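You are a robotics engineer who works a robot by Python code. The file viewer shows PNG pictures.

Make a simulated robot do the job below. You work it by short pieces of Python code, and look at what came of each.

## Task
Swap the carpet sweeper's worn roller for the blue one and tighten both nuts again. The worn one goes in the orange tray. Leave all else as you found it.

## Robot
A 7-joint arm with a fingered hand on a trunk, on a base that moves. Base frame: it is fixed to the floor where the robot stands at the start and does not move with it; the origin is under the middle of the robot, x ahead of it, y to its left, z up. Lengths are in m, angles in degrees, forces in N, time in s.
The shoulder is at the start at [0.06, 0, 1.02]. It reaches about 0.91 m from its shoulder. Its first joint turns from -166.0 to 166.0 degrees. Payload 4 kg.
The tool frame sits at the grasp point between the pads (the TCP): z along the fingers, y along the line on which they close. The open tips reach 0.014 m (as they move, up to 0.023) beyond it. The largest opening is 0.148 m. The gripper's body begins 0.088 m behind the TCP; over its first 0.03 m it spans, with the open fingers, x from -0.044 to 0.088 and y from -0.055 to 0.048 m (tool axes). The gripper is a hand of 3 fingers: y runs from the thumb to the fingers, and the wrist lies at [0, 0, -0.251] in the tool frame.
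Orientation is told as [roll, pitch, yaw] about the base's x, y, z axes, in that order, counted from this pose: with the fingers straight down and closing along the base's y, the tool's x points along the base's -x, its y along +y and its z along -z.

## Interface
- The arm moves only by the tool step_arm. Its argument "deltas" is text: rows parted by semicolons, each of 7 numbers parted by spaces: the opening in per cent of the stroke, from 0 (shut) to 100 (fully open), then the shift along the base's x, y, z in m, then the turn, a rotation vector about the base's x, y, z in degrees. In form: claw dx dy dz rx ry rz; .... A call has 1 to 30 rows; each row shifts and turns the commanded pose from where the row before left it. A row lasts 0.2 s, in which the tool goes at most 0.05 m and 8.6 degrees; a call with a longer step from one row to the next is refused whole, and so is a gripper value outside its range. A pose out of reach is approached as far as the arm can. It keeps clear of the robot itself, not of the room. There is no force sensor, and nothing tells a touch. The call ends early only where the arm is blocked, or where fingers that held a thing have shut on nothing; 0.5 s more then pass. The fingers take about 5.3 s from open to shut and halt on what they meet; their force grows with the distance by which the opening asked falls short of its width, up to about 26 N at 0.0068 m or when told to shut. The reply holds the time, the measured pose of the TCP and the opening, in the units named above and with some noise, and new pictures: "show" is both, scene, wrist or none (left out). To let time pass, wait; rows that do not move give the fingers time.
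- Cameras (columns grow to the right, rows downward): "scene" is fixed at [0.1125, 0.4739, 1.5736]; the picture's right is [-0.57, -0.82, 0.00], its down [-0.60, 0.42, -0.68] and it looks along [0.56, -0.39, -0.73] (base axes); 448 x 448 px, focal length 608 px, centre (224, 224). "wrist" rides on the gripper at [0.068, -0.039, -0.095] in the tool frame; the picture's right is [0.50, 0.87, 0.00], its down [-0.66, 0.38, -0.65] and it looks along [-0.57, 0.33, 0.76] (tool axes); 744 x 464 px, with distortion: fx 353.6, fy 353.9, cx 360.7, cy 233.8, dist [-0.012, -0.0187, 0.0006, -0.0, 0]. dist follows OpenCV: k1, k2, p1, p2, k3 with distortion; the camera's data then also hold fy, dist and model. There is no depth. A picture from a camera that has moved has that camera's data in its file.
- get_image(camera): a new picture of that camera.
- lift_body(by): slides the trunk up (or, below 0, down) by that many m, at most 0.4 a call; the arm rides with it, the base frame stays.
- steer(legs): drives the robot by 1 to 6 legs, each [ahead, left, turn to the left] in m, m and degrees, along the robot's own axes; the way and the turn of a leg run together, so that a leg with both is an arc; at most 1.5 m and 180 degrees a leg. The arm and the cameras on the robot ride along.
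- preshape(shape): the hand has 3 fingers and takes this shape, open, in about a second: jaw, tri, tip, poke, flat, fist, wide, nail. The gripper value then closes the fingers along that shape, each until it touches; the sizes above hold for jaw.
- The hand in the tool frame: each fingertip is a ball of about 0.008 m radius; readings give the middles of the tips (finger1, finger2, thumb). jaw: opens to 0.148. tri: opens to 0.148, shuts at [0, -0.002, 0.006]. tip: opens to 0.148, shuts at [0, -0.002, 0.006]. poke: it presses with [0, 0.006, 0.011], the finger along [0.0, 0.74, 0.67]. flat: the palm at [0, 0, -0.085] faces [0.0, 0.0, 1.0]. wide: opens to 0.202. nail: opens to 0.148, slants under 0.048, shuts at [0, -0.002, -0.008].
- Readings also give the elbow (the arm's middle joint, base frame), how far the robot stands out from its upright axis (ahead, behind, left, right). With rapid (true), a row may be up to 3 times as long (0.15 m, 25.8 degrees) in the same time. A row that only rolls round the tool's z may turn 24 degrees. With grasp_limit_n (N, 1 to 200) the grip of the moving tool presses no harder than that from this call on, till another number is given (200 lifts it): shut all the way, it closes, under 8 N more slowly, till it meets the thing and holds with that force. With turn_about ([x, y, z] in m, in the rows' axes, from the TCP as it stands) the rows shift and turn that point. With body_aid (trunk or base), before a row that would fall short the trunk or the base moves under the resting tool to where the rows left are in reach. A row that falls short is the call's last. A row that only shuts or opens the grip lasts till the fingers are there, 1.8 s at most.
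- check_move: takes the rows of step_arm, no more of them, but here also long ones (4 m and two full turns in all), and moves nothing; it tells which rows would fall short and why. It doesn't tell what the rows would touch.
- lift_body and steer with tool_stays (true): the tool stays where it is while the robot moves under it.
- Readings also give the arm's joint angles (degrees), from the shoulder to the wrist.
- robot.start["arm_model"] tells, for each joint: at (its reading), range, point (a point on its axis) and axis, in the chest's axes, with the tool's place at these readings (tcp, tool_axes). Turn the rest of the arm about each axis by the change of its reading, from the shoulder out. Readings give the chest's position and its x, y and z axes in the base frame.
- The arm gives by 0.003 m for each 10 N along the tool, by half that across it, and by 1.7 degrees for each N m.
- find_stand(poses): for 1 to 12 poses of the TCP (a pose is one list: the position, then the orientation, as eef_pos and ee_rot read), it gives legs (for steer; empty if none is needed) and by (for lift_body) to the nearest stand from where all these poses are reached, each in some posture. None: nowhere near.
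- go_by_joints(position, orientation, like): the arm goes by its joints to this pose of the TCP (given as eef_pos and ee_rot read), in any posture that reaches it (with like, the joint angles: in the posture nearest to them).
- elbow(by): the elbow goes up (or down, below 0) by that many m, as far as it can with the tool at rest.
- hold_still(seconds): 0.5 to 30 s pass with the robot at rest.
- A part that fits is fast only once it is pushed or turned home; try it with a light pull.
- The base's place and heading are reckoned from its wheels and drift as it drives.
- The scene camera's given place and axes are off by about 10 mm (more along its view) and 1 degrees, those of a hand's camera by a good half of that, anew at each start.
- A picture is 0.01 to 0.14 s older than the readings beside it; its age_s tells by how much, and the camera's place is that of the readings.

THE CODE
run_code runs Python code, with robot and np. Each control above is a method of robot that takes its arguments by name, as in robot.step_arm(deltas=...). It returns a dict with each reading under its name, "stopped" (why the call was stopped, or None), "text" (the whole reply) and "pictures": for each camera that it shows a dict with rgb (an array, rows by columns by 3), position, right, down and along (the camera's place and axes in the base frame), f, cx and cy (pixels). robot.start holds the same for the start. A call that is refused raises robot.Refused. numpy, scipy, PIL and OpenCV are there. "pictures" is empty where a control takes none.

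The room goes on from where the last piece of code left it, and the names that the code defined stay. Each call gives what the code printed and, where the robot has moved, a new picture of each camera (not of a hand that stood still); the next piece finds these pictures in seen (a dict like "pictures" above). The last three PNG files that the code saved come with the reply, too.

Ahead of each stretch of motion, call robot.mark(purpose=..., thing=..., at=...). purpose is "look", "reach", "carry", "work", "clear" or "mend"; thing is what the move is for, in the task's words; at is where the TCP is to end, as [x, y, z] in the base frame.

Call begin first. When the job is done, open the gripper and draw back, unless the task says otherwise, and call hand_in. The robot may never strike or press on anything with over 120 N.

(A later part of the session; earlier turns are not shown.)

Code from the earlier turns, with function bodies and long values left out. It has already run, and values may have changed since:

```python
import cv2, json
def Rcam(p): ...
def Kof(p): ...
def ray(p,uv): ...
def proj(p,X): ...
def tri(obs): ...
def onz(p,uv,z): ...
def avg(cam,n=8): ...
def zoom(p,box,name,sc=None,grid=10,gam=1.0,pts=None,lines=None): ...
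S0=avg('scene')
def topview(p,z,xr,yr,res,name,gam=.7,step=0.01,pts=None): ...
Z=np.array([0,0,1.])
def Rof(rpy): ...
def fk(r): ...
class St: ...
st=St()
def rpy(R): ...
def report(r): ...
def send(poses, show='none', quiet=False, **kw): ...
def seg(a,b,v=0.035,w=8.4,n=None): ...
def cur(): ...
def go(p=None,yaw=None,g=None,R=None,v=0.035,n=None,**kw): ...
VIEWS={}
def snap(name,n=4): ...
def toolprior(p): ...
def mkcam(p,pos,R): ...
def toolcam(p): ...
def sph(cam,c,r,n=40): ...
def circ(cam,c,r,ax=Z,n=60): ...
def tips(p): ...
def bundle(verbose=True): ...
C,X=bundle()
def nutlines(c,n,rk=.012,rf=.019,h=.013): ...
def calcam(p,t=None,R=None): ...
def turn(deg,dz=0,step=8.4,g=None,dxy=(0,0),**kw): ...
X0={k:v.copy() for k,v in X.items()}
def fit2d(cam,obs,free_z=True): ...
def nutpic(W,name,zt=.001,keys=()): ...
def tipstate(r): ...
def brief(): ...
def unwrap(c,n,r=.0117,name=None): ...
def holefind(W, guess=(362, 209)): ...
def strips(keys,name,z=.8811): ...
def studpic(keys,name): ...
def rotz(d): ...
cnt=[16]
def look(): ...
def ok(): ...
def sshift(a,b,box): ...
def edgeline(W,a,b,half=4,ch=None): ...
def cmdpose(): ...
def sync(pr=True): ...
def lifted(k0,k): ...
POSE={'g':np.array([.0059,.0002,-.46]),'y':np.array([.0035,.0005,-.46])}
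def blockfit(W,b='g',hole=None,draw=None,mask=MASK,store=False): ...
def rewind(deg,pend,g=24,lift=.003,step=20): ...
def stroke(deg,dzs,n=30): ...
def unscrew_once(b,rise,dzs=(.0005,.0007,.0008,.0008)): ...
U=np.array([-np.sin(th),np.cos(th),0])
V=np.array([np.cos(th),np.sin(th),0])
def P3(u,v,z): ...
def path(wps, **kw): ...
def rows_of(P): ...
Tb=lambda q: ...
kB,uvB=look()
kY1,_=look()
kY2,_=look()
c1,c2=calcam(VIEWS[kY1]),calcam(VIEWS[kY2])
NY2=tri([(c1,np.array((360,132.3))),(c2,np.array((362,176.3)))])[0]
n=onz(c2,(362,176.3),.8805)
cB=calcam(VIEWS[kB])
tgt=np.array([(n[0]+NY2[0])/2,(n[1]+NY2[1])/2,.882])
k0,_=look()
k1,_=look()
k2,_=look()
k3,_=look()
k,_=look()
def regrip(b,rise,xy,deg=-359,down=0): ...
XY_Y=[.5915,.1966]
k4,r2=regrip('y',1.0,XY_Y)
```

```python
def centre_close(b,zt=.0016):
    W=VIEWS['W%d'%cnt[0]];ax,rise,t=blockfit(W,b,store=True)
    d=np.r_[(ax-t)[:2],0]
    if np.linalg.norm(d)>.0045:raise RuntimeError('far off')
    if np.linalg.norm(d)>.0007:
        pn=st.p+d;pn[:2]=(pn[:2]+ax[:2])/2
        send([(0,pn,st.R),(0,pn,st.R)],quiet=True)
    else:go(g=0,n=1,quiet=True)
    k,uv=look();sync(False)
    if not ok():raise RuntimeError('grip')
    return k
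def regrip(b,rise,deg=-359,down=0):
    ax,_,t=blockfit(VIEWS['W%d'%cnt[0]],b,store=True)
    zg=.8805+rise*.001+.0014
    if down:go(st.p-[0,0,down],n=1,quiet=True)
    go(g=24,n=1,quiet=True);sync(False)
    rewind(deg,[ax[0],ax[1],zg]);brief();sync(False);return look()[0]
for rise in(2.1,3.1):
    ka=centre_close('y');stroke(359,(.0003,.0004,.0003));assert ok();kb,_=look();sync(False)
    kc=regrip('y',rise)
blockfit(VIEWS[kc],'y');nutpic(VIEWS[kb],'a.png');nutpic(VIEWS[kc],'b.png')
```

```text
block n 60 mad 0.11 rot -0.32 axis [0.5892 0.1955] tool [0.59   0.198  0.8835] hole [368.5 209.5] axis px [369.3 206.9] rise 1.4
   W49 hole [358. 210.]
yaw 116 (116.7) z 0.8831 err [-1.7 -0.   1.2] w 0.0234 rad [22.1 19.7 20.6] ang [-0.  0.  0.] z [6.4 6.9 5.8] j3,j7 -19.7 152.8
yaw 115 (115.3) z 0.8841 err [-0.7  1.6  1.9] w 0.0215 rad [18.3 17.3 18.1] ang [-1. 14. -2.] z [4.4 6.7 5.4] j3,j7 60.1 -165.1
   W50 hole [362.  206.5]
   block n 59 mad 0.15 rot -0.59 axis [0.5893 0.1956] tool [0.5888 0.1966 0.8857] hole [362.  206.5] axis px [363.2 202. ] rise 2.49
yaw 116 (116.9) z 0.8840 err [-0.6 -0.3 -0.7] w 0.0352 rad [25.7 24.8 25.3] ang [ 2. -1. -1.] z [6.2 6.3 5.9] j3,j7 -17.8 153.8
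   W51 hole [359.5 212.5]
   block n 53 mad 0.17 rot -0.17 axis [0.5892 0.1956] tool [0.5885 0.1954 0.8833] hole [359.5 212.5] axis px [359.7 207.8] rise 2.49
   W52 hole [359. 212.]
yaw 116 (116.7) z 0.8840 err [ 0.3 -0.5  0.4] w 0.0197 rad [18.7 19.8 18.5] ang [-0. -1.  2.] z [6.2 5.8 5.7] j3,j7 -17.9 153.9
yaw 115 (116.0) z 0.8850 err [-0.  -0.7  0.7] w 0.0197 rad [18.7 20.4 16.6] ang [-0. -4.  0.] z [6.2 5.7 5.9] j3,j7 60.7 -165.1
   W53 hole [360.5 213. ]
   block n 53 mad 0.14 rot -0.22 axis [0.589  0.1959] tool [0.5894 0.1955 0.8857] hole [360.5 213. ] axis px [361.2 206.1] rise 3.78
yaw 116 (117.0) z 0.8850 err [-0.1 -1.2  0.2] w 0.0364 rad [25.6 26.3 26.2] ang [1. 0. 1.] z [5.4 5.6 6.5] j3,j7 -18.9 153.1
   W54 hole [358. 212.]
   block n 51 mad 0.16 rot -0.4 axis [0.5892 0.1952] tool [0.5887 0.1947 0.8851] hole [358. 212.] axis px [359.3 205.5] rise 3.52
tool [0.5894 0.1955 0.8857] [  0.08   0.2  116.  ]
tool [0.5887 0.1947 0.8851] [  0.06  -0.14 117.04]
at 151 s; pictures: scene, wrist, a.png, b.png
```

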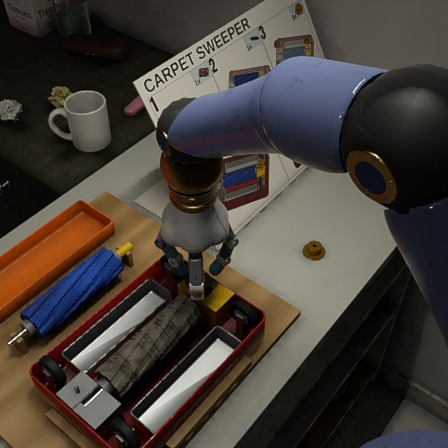

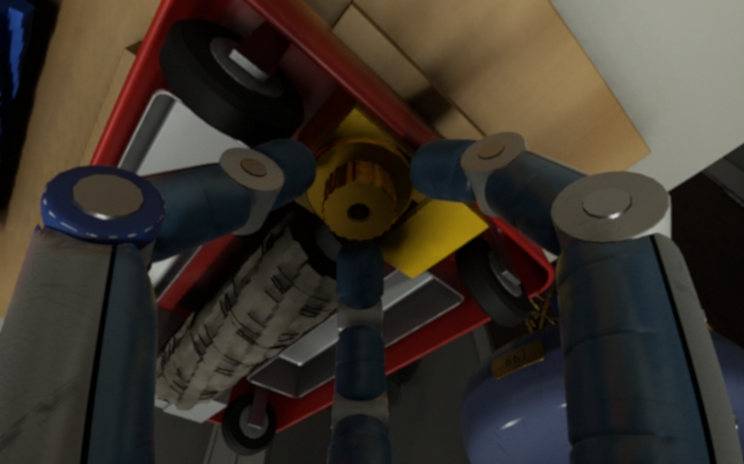

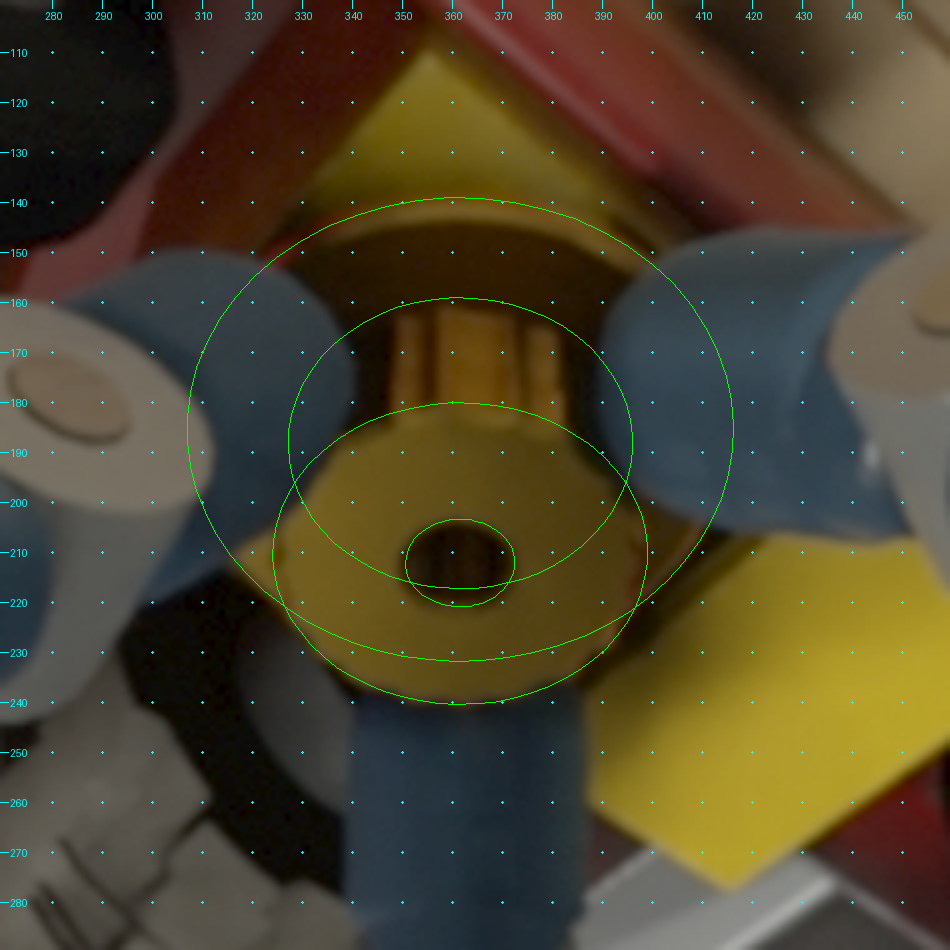

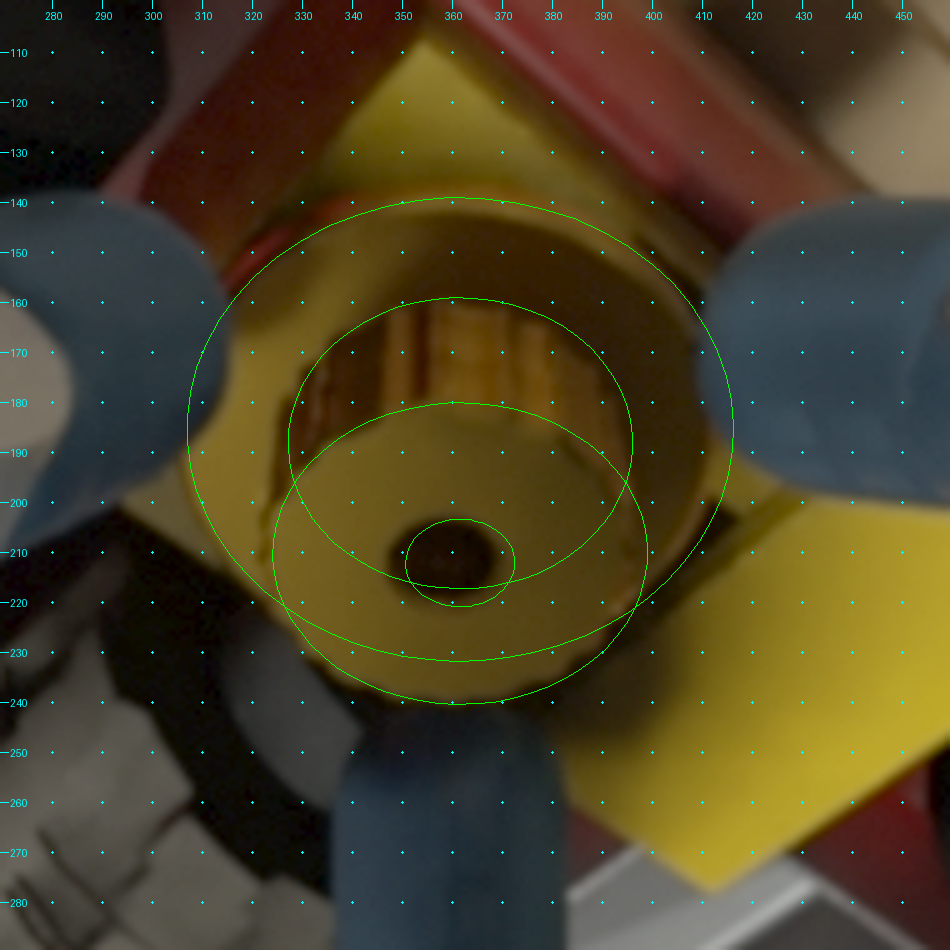

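```python
ka=centre_close('y')
for d in(395,388,380,372,364):
    t=robot.check_move(deltas='; '.join(['0 0 0 0 0 0 %f'%(d/30)]*30))['text'];print(d,t[:90])
    if t.startswith('every'):break
d-=3
stroke(d,(.0003,.0004,.0008));assert ok();kb,_=look();sync(False);_,ra,_=blockfit(VIEWS[kb],'y');print(st.r['joint angles'])
go(st.p+[0,0,.0045],n=2,quiet=True);brief();kc,_=look();_,rb,_=blockfit(VIEWS[kc],'y')
print(sshift(VIEWS[ka]['scene'],VIEWS[kc]['scene'],(225,320,265,350)))
nutpic(VIEWS[kb],'a.png');nutpic(VIEWS[kc],'b.png')
```

```text
block n 51 mad 0.16 rot -0.4 axis [0.5892 0.1952] tool [0.5887 0.1947 0.8851] hole [358. 212.] axis px [359.3 205.5] rise 3.52
   W55 hole [359. 211.]
yaw 116 (117.0) z 0.8860 err [-0.7 -0.6  0.4] w 0.0215 rad [18.6 19.8 18.1] ang [-3. -0. -0.] z [6.3 6.5 6.3] j3,j7 -19.0 153.3
395 would fall short: row 30 (row 30: joint 6, 7 at its end (1 is at the shoulder); short by 0
388 every row is in reach
fingertips at the last pose, as now bent (base frame): [[0.598, 0.17
yaw 141 (142.1) z 0.8875 err [-0.3 -0.3 -0.3] w 0.0224 rad [18.6 18.9 18.1] ang [-3. -2. -0.] z [6.3 6.  6.3] j3,j7 94.3 -172.6
   W56 hole [360.  208.5]
   block n 38 mad 0.09 rot -0.99 axis [0.5891 0.1956] tool [0.589  0.1953 0.887 ] hole [360.  208.5] axis px [360.4 202.3] rise 3.46
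[57.3, 72.7, 94.3, 100.1, -72.2, 91.3, -172.6]
yaw 141 (142.2) z 0.8920 err [ 1.1  0.8 -3.7] w 0.0223 rad [18.6 18.9 18.1] ang [-3. -2. -0.] z [6.3 6.  6.3] j3,j7 94.4 -172.9
   W57 hole [359. 209.]
   block n 37 mad 0.05 rot -0.42 axis [0.5887 0.1966] tool [0.5899 0.1962 0.8883] hole [359. 209.] axis px [360.8 203.2] rise 3.23
[-0.57 -0.66  0.96]
tool [0.589  0.1953 0.887 ] [  0.24   0.03 142.03]
tool [0.5899 0.1962 0.8883] [  0.19  -0.06 142.13]
at 161 s; pictures: scene, wrist, a.png, b.png
```

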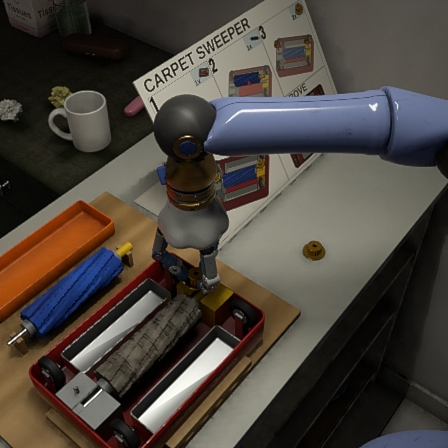

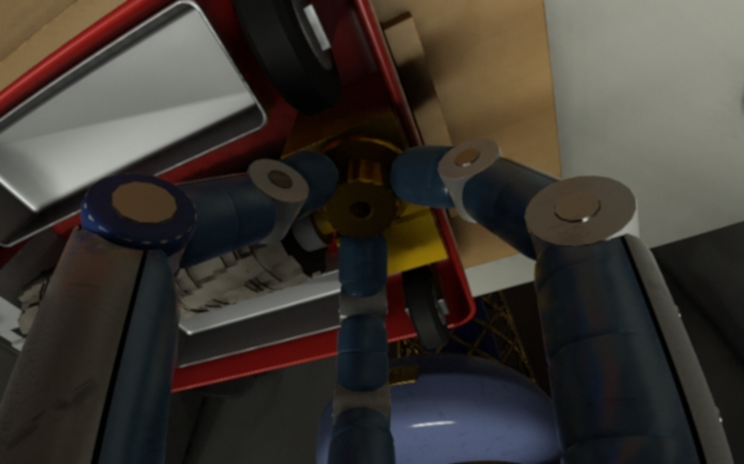

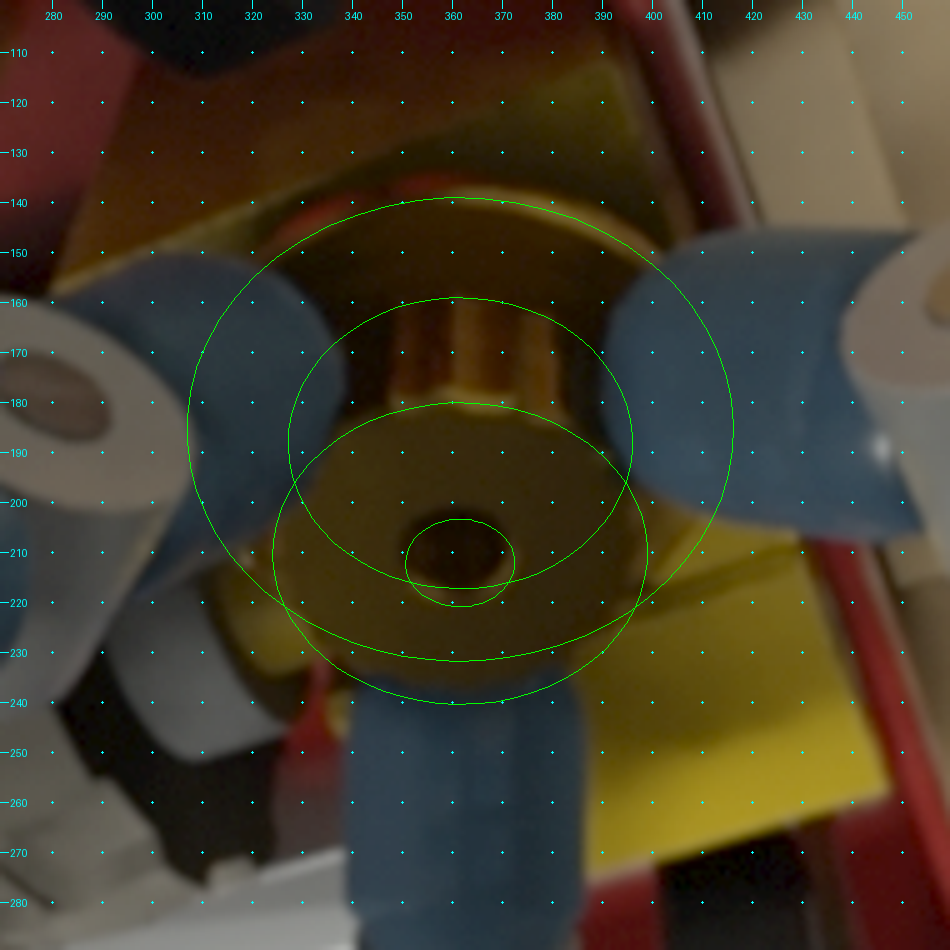

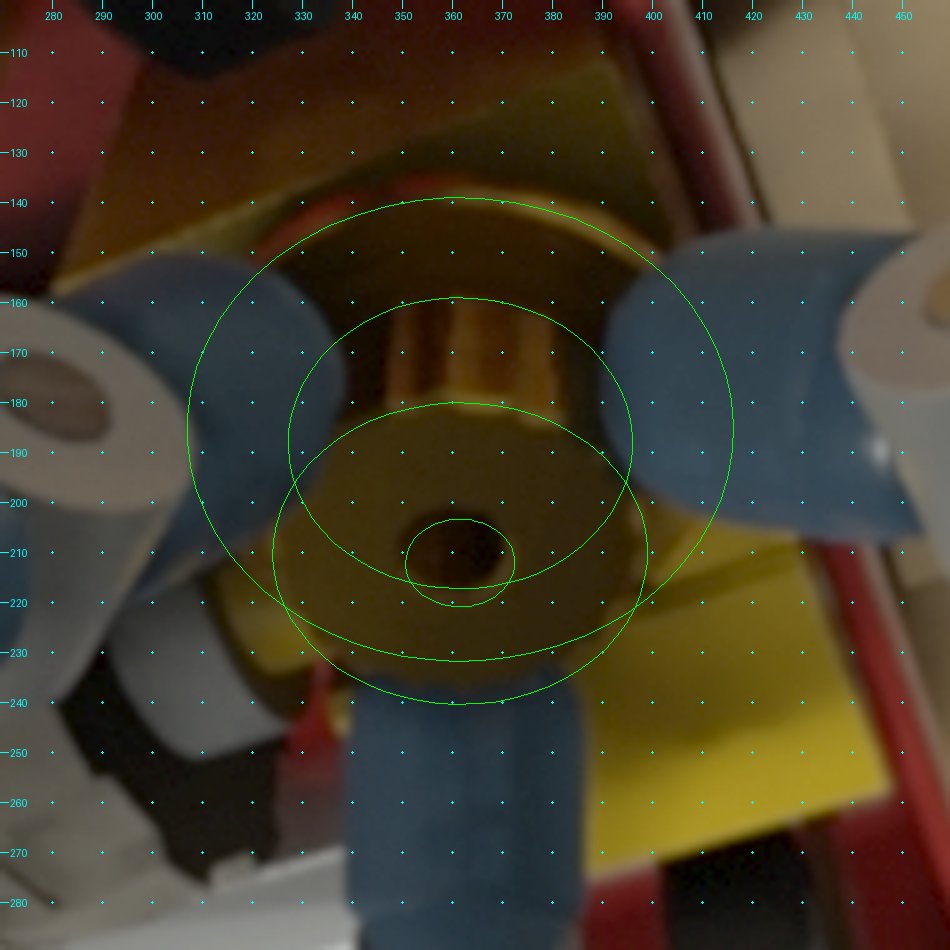

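```python
go(st.p-[0,0,.005],n=1,quiet=True)
go(g=24,n=1,quiet=True);sync()
rewind(-285,[.5891,.1955,.886],step=17);brief();sync(False);look()
W=VIEWS['W%d'%cnt[0]];uv=holefind(W);nutpic(W,'c.png')
assert np.linalg.norm(uv-[361.5,211])<5
go(g=0,n=1,quiet=True);ka,_=look();sync(False);assert ok()
stroke(250,(.0003,.0005,.001),n=22);assert ok();kb,_=look();sync(False);_,ra,_=blockfit(VIEWS[kb],'y');print(st.r['joint angles'])
go(st.p+[0,0,.0045],n=2,quiet=True);brief();kc,_=look();_,rb,_=blockfit(VIEWS[kc],'y')
print(sshift(VIEWS[ka]['scene'],VIEWS[kc]['scene'],(225,320,265,350)))
nutpic(VIEWS[kb],'a.png');nutpic(VIEWS[kc],'b.png')
```

```text
sync [-0.2  0.3 -0. ]
yaw -144 (-143.2) z 0.8860 err [ 0.4  0.5 -1.6] w 0.0364 rad [26.1 25.7 26.3] ang [ 2. -0.  2.] z [5.3 6.3 6.8] j3,j7 54.2 90.1
   W58 hole [366. 213.]
tool [0.5892 0.1961 0.8846] [  -0.05   -0.14 -143.17]
   W59 hole [365.  211.5]
yaw -144 (-143.1) z 0.8855 err [ 0.1 -0.1  0.5] w 0.0263 rad [21.2 21.  18.4] ang [ 2. -1.  1.] z [4.7 5.2 4.8] j3,j7 54.3 89.9
yaw 106 (107.4) z 0.8873 err [ 0.9  0.3 -1.4] w 0.027 rad [21.1 19.4 18.4] ang [0. 4. 1.] z [5.4 4.9 4.8] j3,j7 91.3 -139.0
   W60 hole [362.5 213. ]
   block n 53 mad 0.11 rot -0.34 axis [0.5896 0.1967] tool [0.5897 0.1966 0.8862] hole [362.5 213. ] axis px [361.6 204.1] rise 4.89
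[57.5, 69.6, 91.3, 100.1, -69.7, 87.7, -139.0]
yaw 106 (107.1) z 0.8918 err [ 0.5  0.4 -1.1] w 0.0271 rad [21.1 19.4 18.4] ang [0. 4. 1.] z [5.4 4.9 4.8] j3,j7 91.7 -139.0
   W61 hole [362.5 213. ]
   block n 60 mad 0.09 rot 0.03 axis [0.5895 0.1963] tool [0.5898 0.1961 0.8904] hole [362.5 213. ] axis px [361.7 197.4] rise 9.08
[0.18 0.1  0.98]
tool [0.5897 0.1966 0.8862] [  0.06  -0.01 107.24]
tool [0.5898 0.1961 0.8904] [ -0.04   0.02 107.05]
at 173 s; pictures: scene, wrist, c.png, a.png, b.png
```

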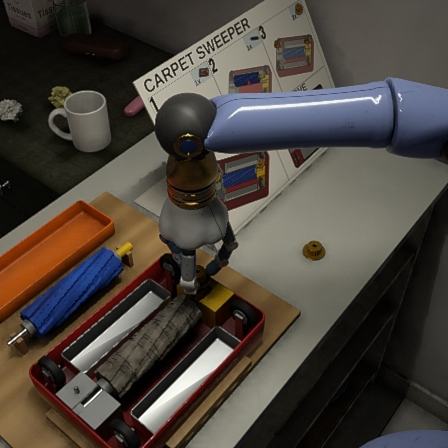

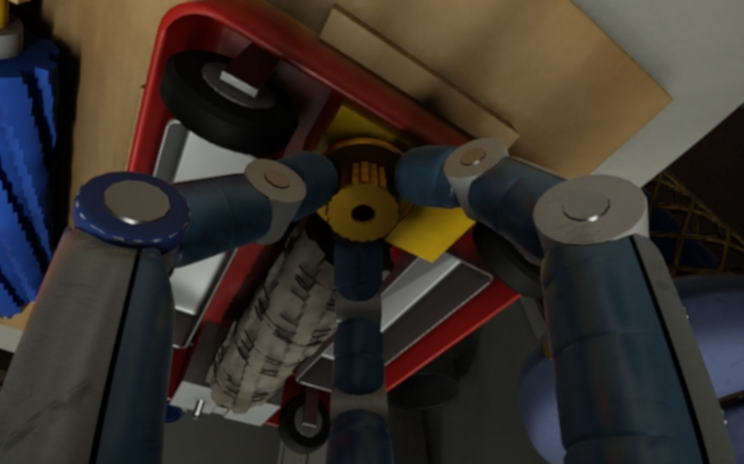

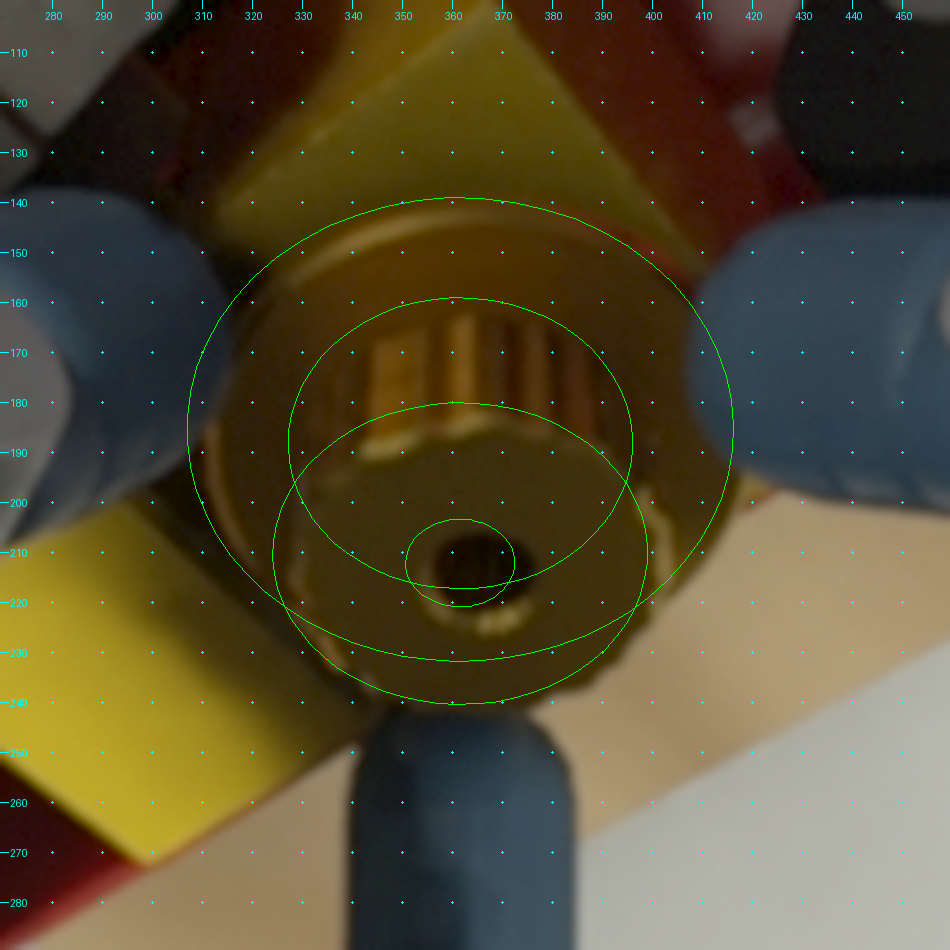

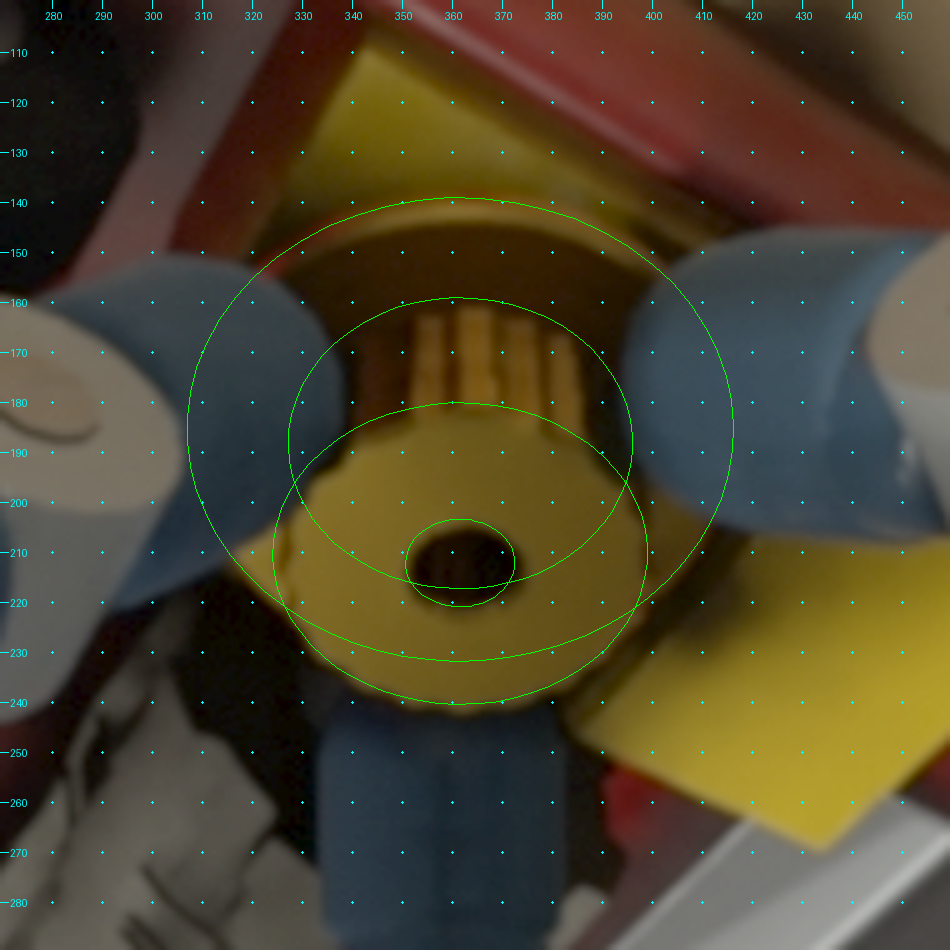

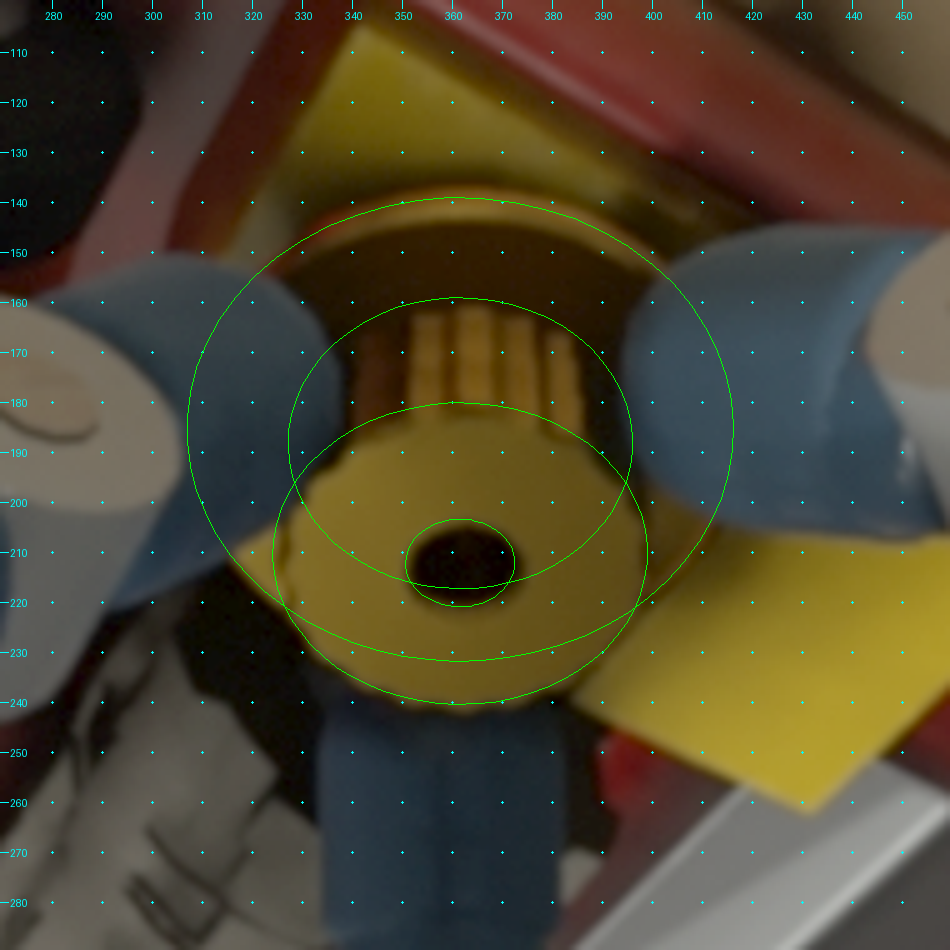

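```python
for uv in[(349,125),(447,165)]:q=onz(C['S'],uv,.802);print('wall',q,q@U,q@V)
print('elbow',st.r['elbow'],np.array(st.r['elbow'])@U)
sync()
PA=P3(-.112,.56,.8183)
robot.mark(purpose='carry',thing='nut of the yellow block',at=list(PA))
p0=st.p.copy()
P=path([(3,p0+[0,0,.016],0,0),(5,p0+[0,-.012,.036],-16,0),(9,PA+[0,.03,.098],-49,0),(11,PA+[0,.003,.06],-66,0),(14,PA+[0,0,.010],-90,0),(17,PA,-90,0)])
print(robot.check_move(deltas=rows_of(P))['text'])
send(P);brief();k,uv=look();nutpic(VIEWS[k],'a.png');print('elbow',st.r['elbow'])
```

```text
wall [ 0.7949 -0.2942  0.802 ] -0.5061222200512477 0.6799624910763483
wall [ 0.5999 -0.3611  0.802 ] -0.5153278015158932 0.4739631441288219
elbow [0.39, -0.062, 1.1375] -0.1692793540426831
every row is in reach
fingertips at the last pose, as now bent (base frame): [[0.549, 0.054, 0.813], [0.583, 0.064, 0.813], [0.574, 0.033, 0.813]]
t 176.8 stop None | cmd [0.5689 0.0502 0.8183] [ 0.  0. 16.] | meas [0.5693, 0.0502, 0.8179] [-0.1, 0.1, 16.7] | fk [0.5693 0.051  0.8173] [-0.1  0.1 16.7]
   w 0.027 tips [[0.0182, 0.0107, 0.0054], [-0.0186, 0.0086, 0.0067], [-0.0003, -0.0174, 0.0038]] q [76.6, 65.8, 78.9, 108.1, -69.5, 73.0, -64.9] chest [0.0734, 0.1053, 1.0193]
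yaw 16 (16.7) z 0.8183 err [ 0.4  0.4 -0.7] w 0.027 rad [21.1 20.5 17.4] ang [ 0.  5. -1.] z [5.4 6.7 3.8] j3,j7 78.9 -64.9
   W62 hole [363. 213.]
tool [0.5688 0.0507 0.8178] [-0.04  0.14 16.7 ]
elbow [0.3138, -0.1327, 1.1517]
at 177 s; pictures: scene, wrist, a.png
```

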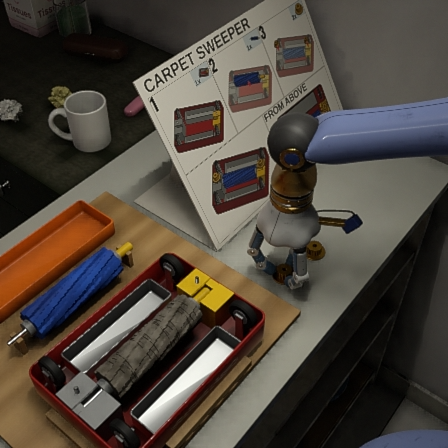

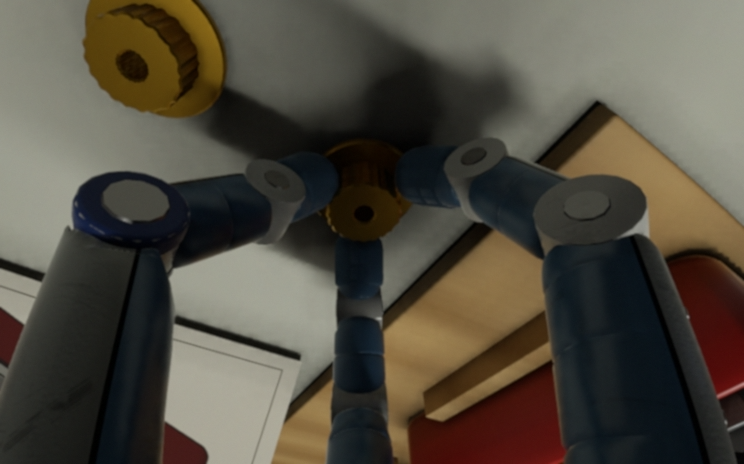

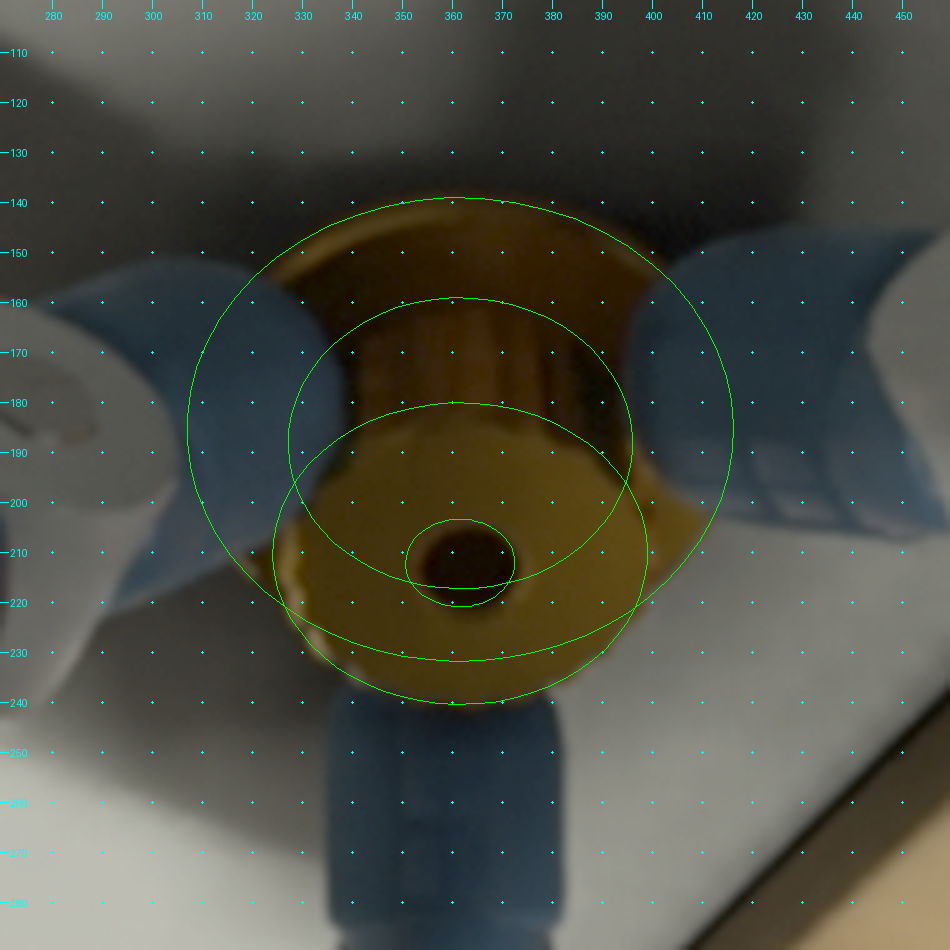

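```python
SC=np.mean([X0[b+s] for b in'gy' for s in('_fi','_fo','_ni','_no')],0);a0=np.radians(16.82);Us=np.array([-np.sin(a0),np.cos(a0),0]);Vs=np.array([np.cos(a0),np.sin(a0),0])
loc=lambda q:np.array([(q-SC)@Us,(q-SC)@Vs,q[2]])
Q0=lambda u,v,z:SC*[1,1,0]+u*Us+v*Vs+z*Z
print(SC)
for q in X0:print(q,loc(X0[q]))
def t3(n,**o):
    p,e=tri([(C[v],np.array(uv)) for v,uv in o.items()]);print(n,p,loc(p),[round(float(np.linalg.norm(x)),1) for x in e]);return p
t3('near pan inner, y end',S=(217.5,325.7),W2=(226,227),W3=(426.5,296),W1=(154,72))
t3('near pan inner, g end',S=(132.5,414),W2=(365.5,78),W3=(327,159.5),W1=(378,183))
t3('far pan inner, y end',S=(170.5,295),W2=(306.5,276),W3=(520,263.5))
t3('far pan inner, g end',S=(85,375.5),W2=(449,165),W3=(446.5,95),W1=(330,253))
t3('tray near left',W1=(306,355),W2=(615,247),W0=(484,404))
t3('tray far left',W1=(283,381),W0=(462,425))
t3('tray near right',S=(112.5,221.5),W2=(390,361),W0=(305,383))
t3('tray far right',S=(80,200.8),W2=(431,383),W0=(298,409))
t3('yellow tip',S=(130,246),W1=(83.5,254.5),W0=(327,365.5))
def rollerlines(c,cen,ax,r=.024,L=.08):
    ax=np.array(ax);d=np.cross(ax,cen-c['position']);d/=np.linalg.norm(d)
    o=[circ(c,cen+s*L*ax,r,ax) for s in(-1,1)]+[circ(c,cen+s*.085*ax,.013,ax) for s in(-1,1)]+[circ(c,cen+.117*ax,.003,ax),circ(c,cen-.117*ax,.0065,ax)]
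    for s in(-1,1):
        o+=[proj(c,[cen+t*ax+s*r*d for t in np.linspace(-L,L,8)]),proj(c,[cen+t*ax+s*.003*d for t in(.085,.117)]),proj(c,[cen-t*ax+s*.0065*d for t in(.085,.117)])]
    return o
zoom(C['W2'],(200,60,500,320),'a.png',gam=.6,grid=20,lines=rollerlines(C['W2'],Q0(0,0,.858),Us))
zoom(C['W3'],(300,60,560,340),'b.png',gam=.6,grid=20,lines=rollerlines(C['W3'],Q0(0,0,.858),Us))
zoom(C['W1'],(70,90,420,350),'c.png',gam=.6,grid=20,sc=4,lines=rollerlines(C['W1'],Q0(0,0,.858),Us))
```

```text
[0.54   0.3    0.8652]
nutG [0.1112 0.0168 0.8811]
nutY [-0.1112  0.0167  0.8814]
g_ni [ 0.0881 -0.036   0.8652]
g_no [ 0.1302 -0.0362  0.8652]
g_fi [0.0878 0.0359 0.8652]
g_fo [0.1304 0.036  0.8652]
g_sn [ 0.0875 -0.0045  0.8637]
g_sf [0.0871 0.0051 0.863 ]
y_ni [-0.0877 -0.0362  0.8652]
y_no [-0.1303 -0.036   0.8652]
y_fi [-0.0879  0.0364  0.8652]
y_fo [-0.1306  0.0362  0.8652]
b_nr [-0.1976 -0.109   0.8107]
b_nl [ 0.1982 -0.109   0.8111]
b_fr [-0.1977  0.3062  0.8094]
steel [0.1164 0.1578 0.8438]
wh_nr [-0.103  -0.0664  0.8671]
wh_fr [-0.1027  0.0668  0.8674]
near pan inner, y end [0.5227 0.2073 0.8451] [-0.0837 -0.0434  0.8451] [0.2, 0.3, 0.4, 0.5]
near pan inner, g end [0.4745 0.3669 0.8459] [ 0.083  -0.0434  0.8459] [0.5, 1.0, 0.3, 1.3]
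far pan inner, y end [0.6051 0.2332 0.8454] [-0.0828  0.043   0.8454] [0.5, 0.4, 1.2]
far pan inner, g end [0.5565 0.3918 0.8461] [0.083  0.0423 0.8461] [0.6, 0.1, 0.8, 0.5]
tray near left [0.7141 0.4965 0.8381] [0.1376 0.2235 0.8381] [0.6, 0.9, 0.0]
tray far left [0.7899 0.5182 0.8386] [0.1366 0.3023 0.8386] [0.1, 0.1]
tray near right [0.7897 0.2324 0.8386] [-0.137   0.2195  0.8386] [0.3, 0.6, 0.2]
tray far right [0.865  0.256  0.8397] [-0.1362  0.2983  0.8397] [0.8, 1.0, 1.3]
yellow tip [0.7246 0.2348 0.8439] [-0.1158  0.1578  0.8439] [1.3, 2.6, 0.4]
at 177 s; pictures: a.png, b.png, c.png
```

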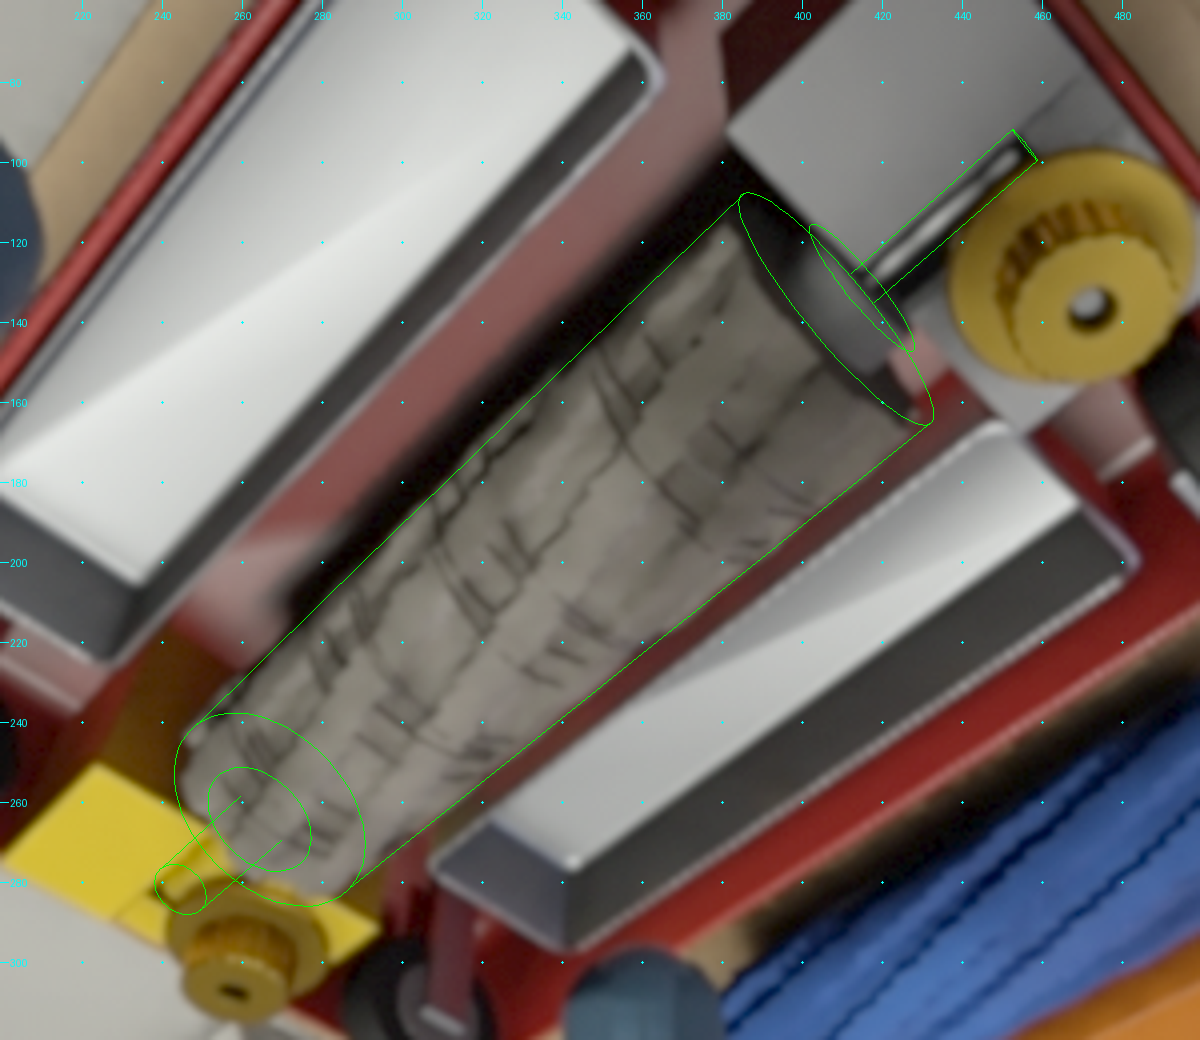

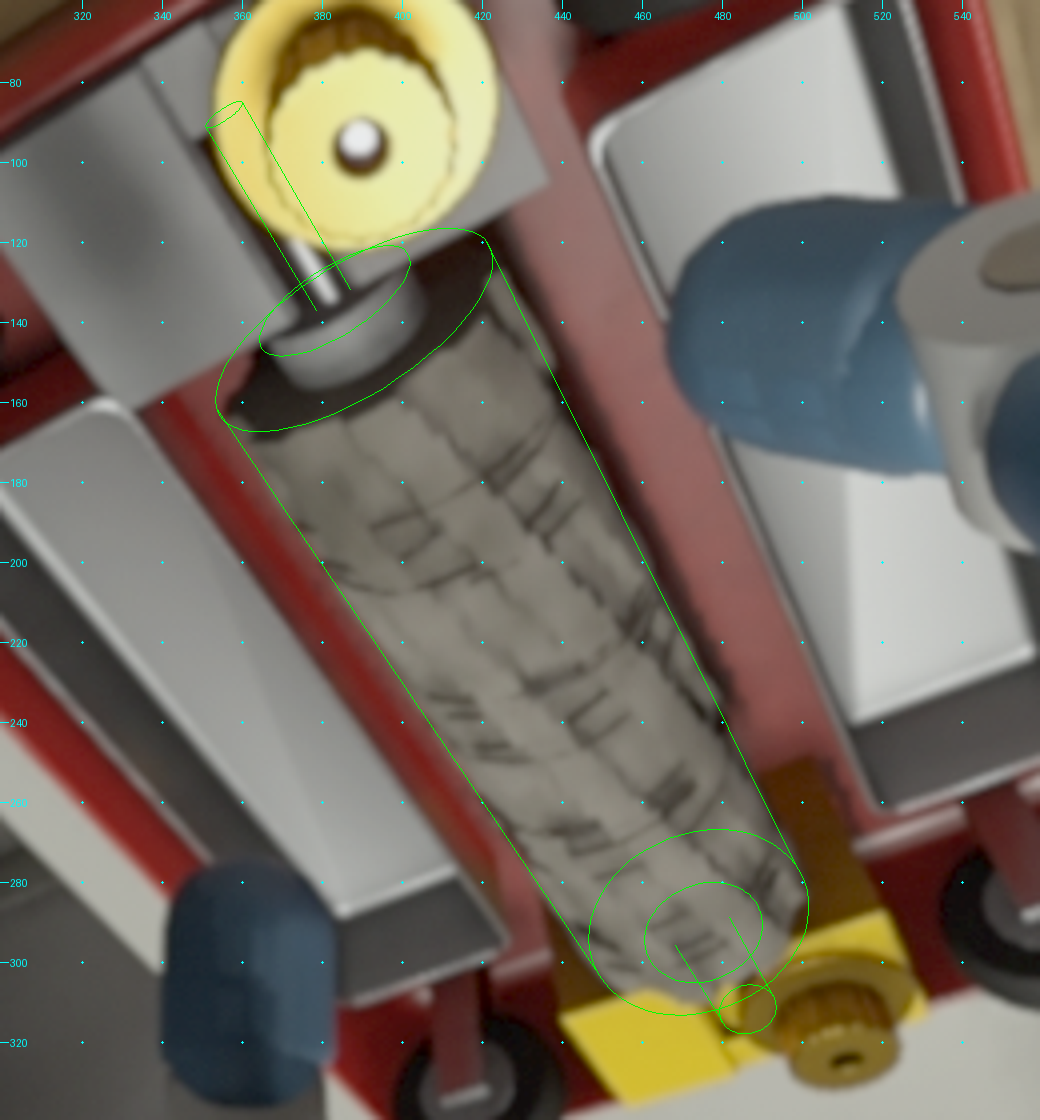

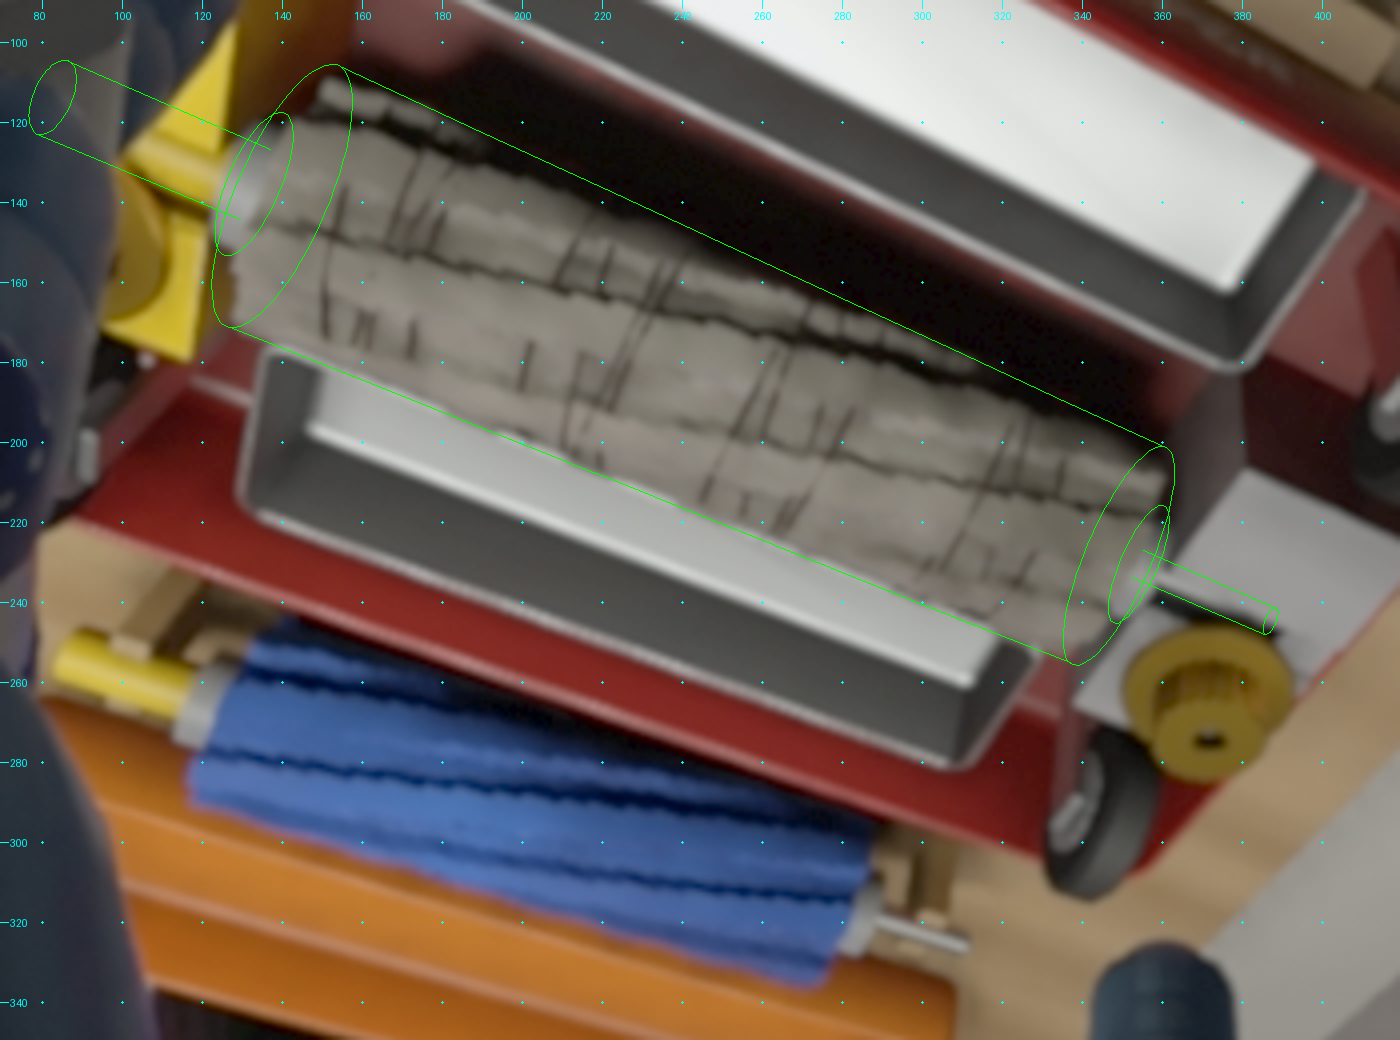

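```python
def scenepose(S):
    cs=C['S'];o=[]
    for box,uv in(((92,398,126,436),(108,417)),((208,290,238,316),(222,303))):
        x0,y0,x1,y1=box;f=lambda p:cv2.cvtColor(p['rgb'],cv2.COLOR_RGB2GRAY).astype(np.float32)
        m=cv2.matchTemplate(f(S)[y0-8:y1+8,x0-8:x1+8],f(S0)[y0:y1,x0:x1],cv2.TM_CCOEFF_NORMED);iy,ix=np.unravel_index(m.argmax(),m.shape)
        M=np.float32([[1,0,x0+ix-8],[0,1,y0+iy-8]]);cc,M=cv2.findTransformECC(f(S0)[y0:y1,x0:x1],f(S),M,cv2.MOTION_TRANSLATION,(3,100,1e-5),None,1)
        d=np.array([M[0,2]-x0,M[1,2]-y0]);o.append((onz(cs,uv,.8652),onz(cs,np.array(uv)+d,.8652),cc))
    ang=lambda v:np.degrees(np.arctan2(v[1],v[0]));da=ang(o[0][1]-o[1][1])-ang(o[0][0]-o[1][0]);m0=(o[0][0]+o[1][0])/2;m1=(o[0][1]+o[1][1])/2
    T=lambda q:rotz(da)@(np.array(q)-m0)+m1
    print('scene pose: cc',[round(x[2],2) for x in o],'rot',round(da,2),'centre',T(SC),'G',T(X0['nutG']),'Y',T(X0['nutY']));return T,da
Ts,da=scenepose(VIEWS[k]['scene'])
yawS=16.82+da
robot.mark(purpose='clear',thing='nut of the yellow block',at=list(PA+[0,0,.03]))
go(g=26,n=1,quiet=True);kA,uvA=look();sync();print('parked',onz(calcam(VIEWS[kA]),uvA,.817))
PR=Ts(Q0(0,.0105,.862));print(PR)
robot.mark(purpose='reach',thing='worn roller',at=list(PR))
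dy=(yawS-90-.7)-rpy(st.R)[2];p0=st.p.copy()
P=path([(2,p0+[0,0,.03],dy*2/13,26),(5,p0+[0,.03,.11],dy*5/13,62),(10,PR+[0,-.03,.085],dy*10/13,62),(13,PR+[0,0,.055],dy,62)])
print(robot.check_move(deltas=rows_of(P))['text'])
send(P);cnt[0]+=1;k='W%d'%cnt[0];W=snap(k);c=calcam(W)
Ur=rotz(da)@Us;Vr=rotz(da)@Vs
zoom(c,(0,0,744,464),'a.png',sc=2,gam=.6,grid=40,lines=rollerlines(c,Ts(Q0(0,0,.859)),Ur,.0235,.078),pts=proj(c,[Ts(X0[q]) for q in X0 if q[0]=='y']))
```

```text
scene pose: cc [0.99, 0.99] rot -0.97 centre [0.5429 0.3    0.8652] G [0.5287 0.4116 0.8811] Y [0.5893 0.1976 0.8814]
   W63 hole [359.5 207.5]
   sync [-0.3 -0.4 -0.5]
parked [0.5681 0.0489 0.817 ]
[0.553  0.3029 0.862 ]
every row is in reach
fingertips at the last pose, as now bent (base frame): [[0.559, 0.329, 0.911], [0.572, 0.285, 0.911], [0.527, 0.296, 0.911]]
Traceback (most recent call last):
  File "code51", line 21, in <module>
    send(P);cnt[0]+=1;k='W%d'%cnt[0];W=snap(k);c=calcam(W)
    ~~~~^^^
  File "code7", line 28, in send
    r=robot.step_arm(deltas='; '.join(rows),show=show,**kw)
Refused: row 8 steps farther than a row can; nothing moved
at 178 s; pictures: scene, wrist
```

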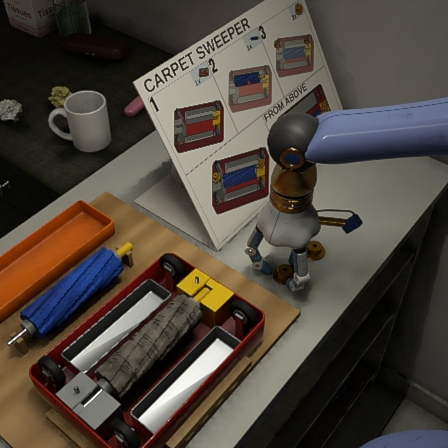

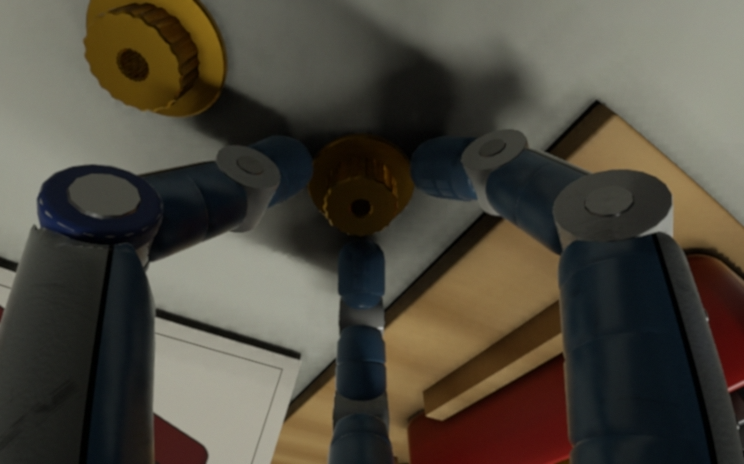

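```python
P=path([(2,p0+[0,0,.03],dy*2/15,26),(5,p0+[0,.025,.11],dy*5/15,62),(12,PR+[0,-.025,.085],dy*12/15,62),(15,PR+[0,0,.055],dy,62)])
send(P);cnt[0]+=1;k='W%d'%cnt[0];W=snap(k);c=calcam(W);kR0=k
Ur=rotz(da)@Us;Vr=rotz(da)@Vs
zoom(c,(0,0,744,464),'a.png',sc=2,gam=.6,grid=40,lines=rollerlines(c,Ts(Q0(0,0,.859)),Ur,.0235,.078),pts=proj(c,[Ts(X0[q]) for q in X0 if q[0]=='y']))
```

```text
t 181.0 stop None | cmd [0.553  0.3029 0.917 ] [  0.    0.  -74.8] | meas [0.5518, 0.3029, 0.9169] [0.1, 0.0, -74.0] | fk [0.5531 0.3023 0.9174] [  0.1  -0.1 -74.1]
   w 0.093 tips [[0.0474, 0.0265, 0.0064], [-0.0468, 0.0269, 0.0057], [0.0002, -0.0543, 0.008]] q [39.8, 42.1, 68.7, 99.5, -42.2, 68.7, 40.5] chest [0.0733, 0.1053, 1.0191]
at 181 s; pictures: scene, wrist, a.png
```

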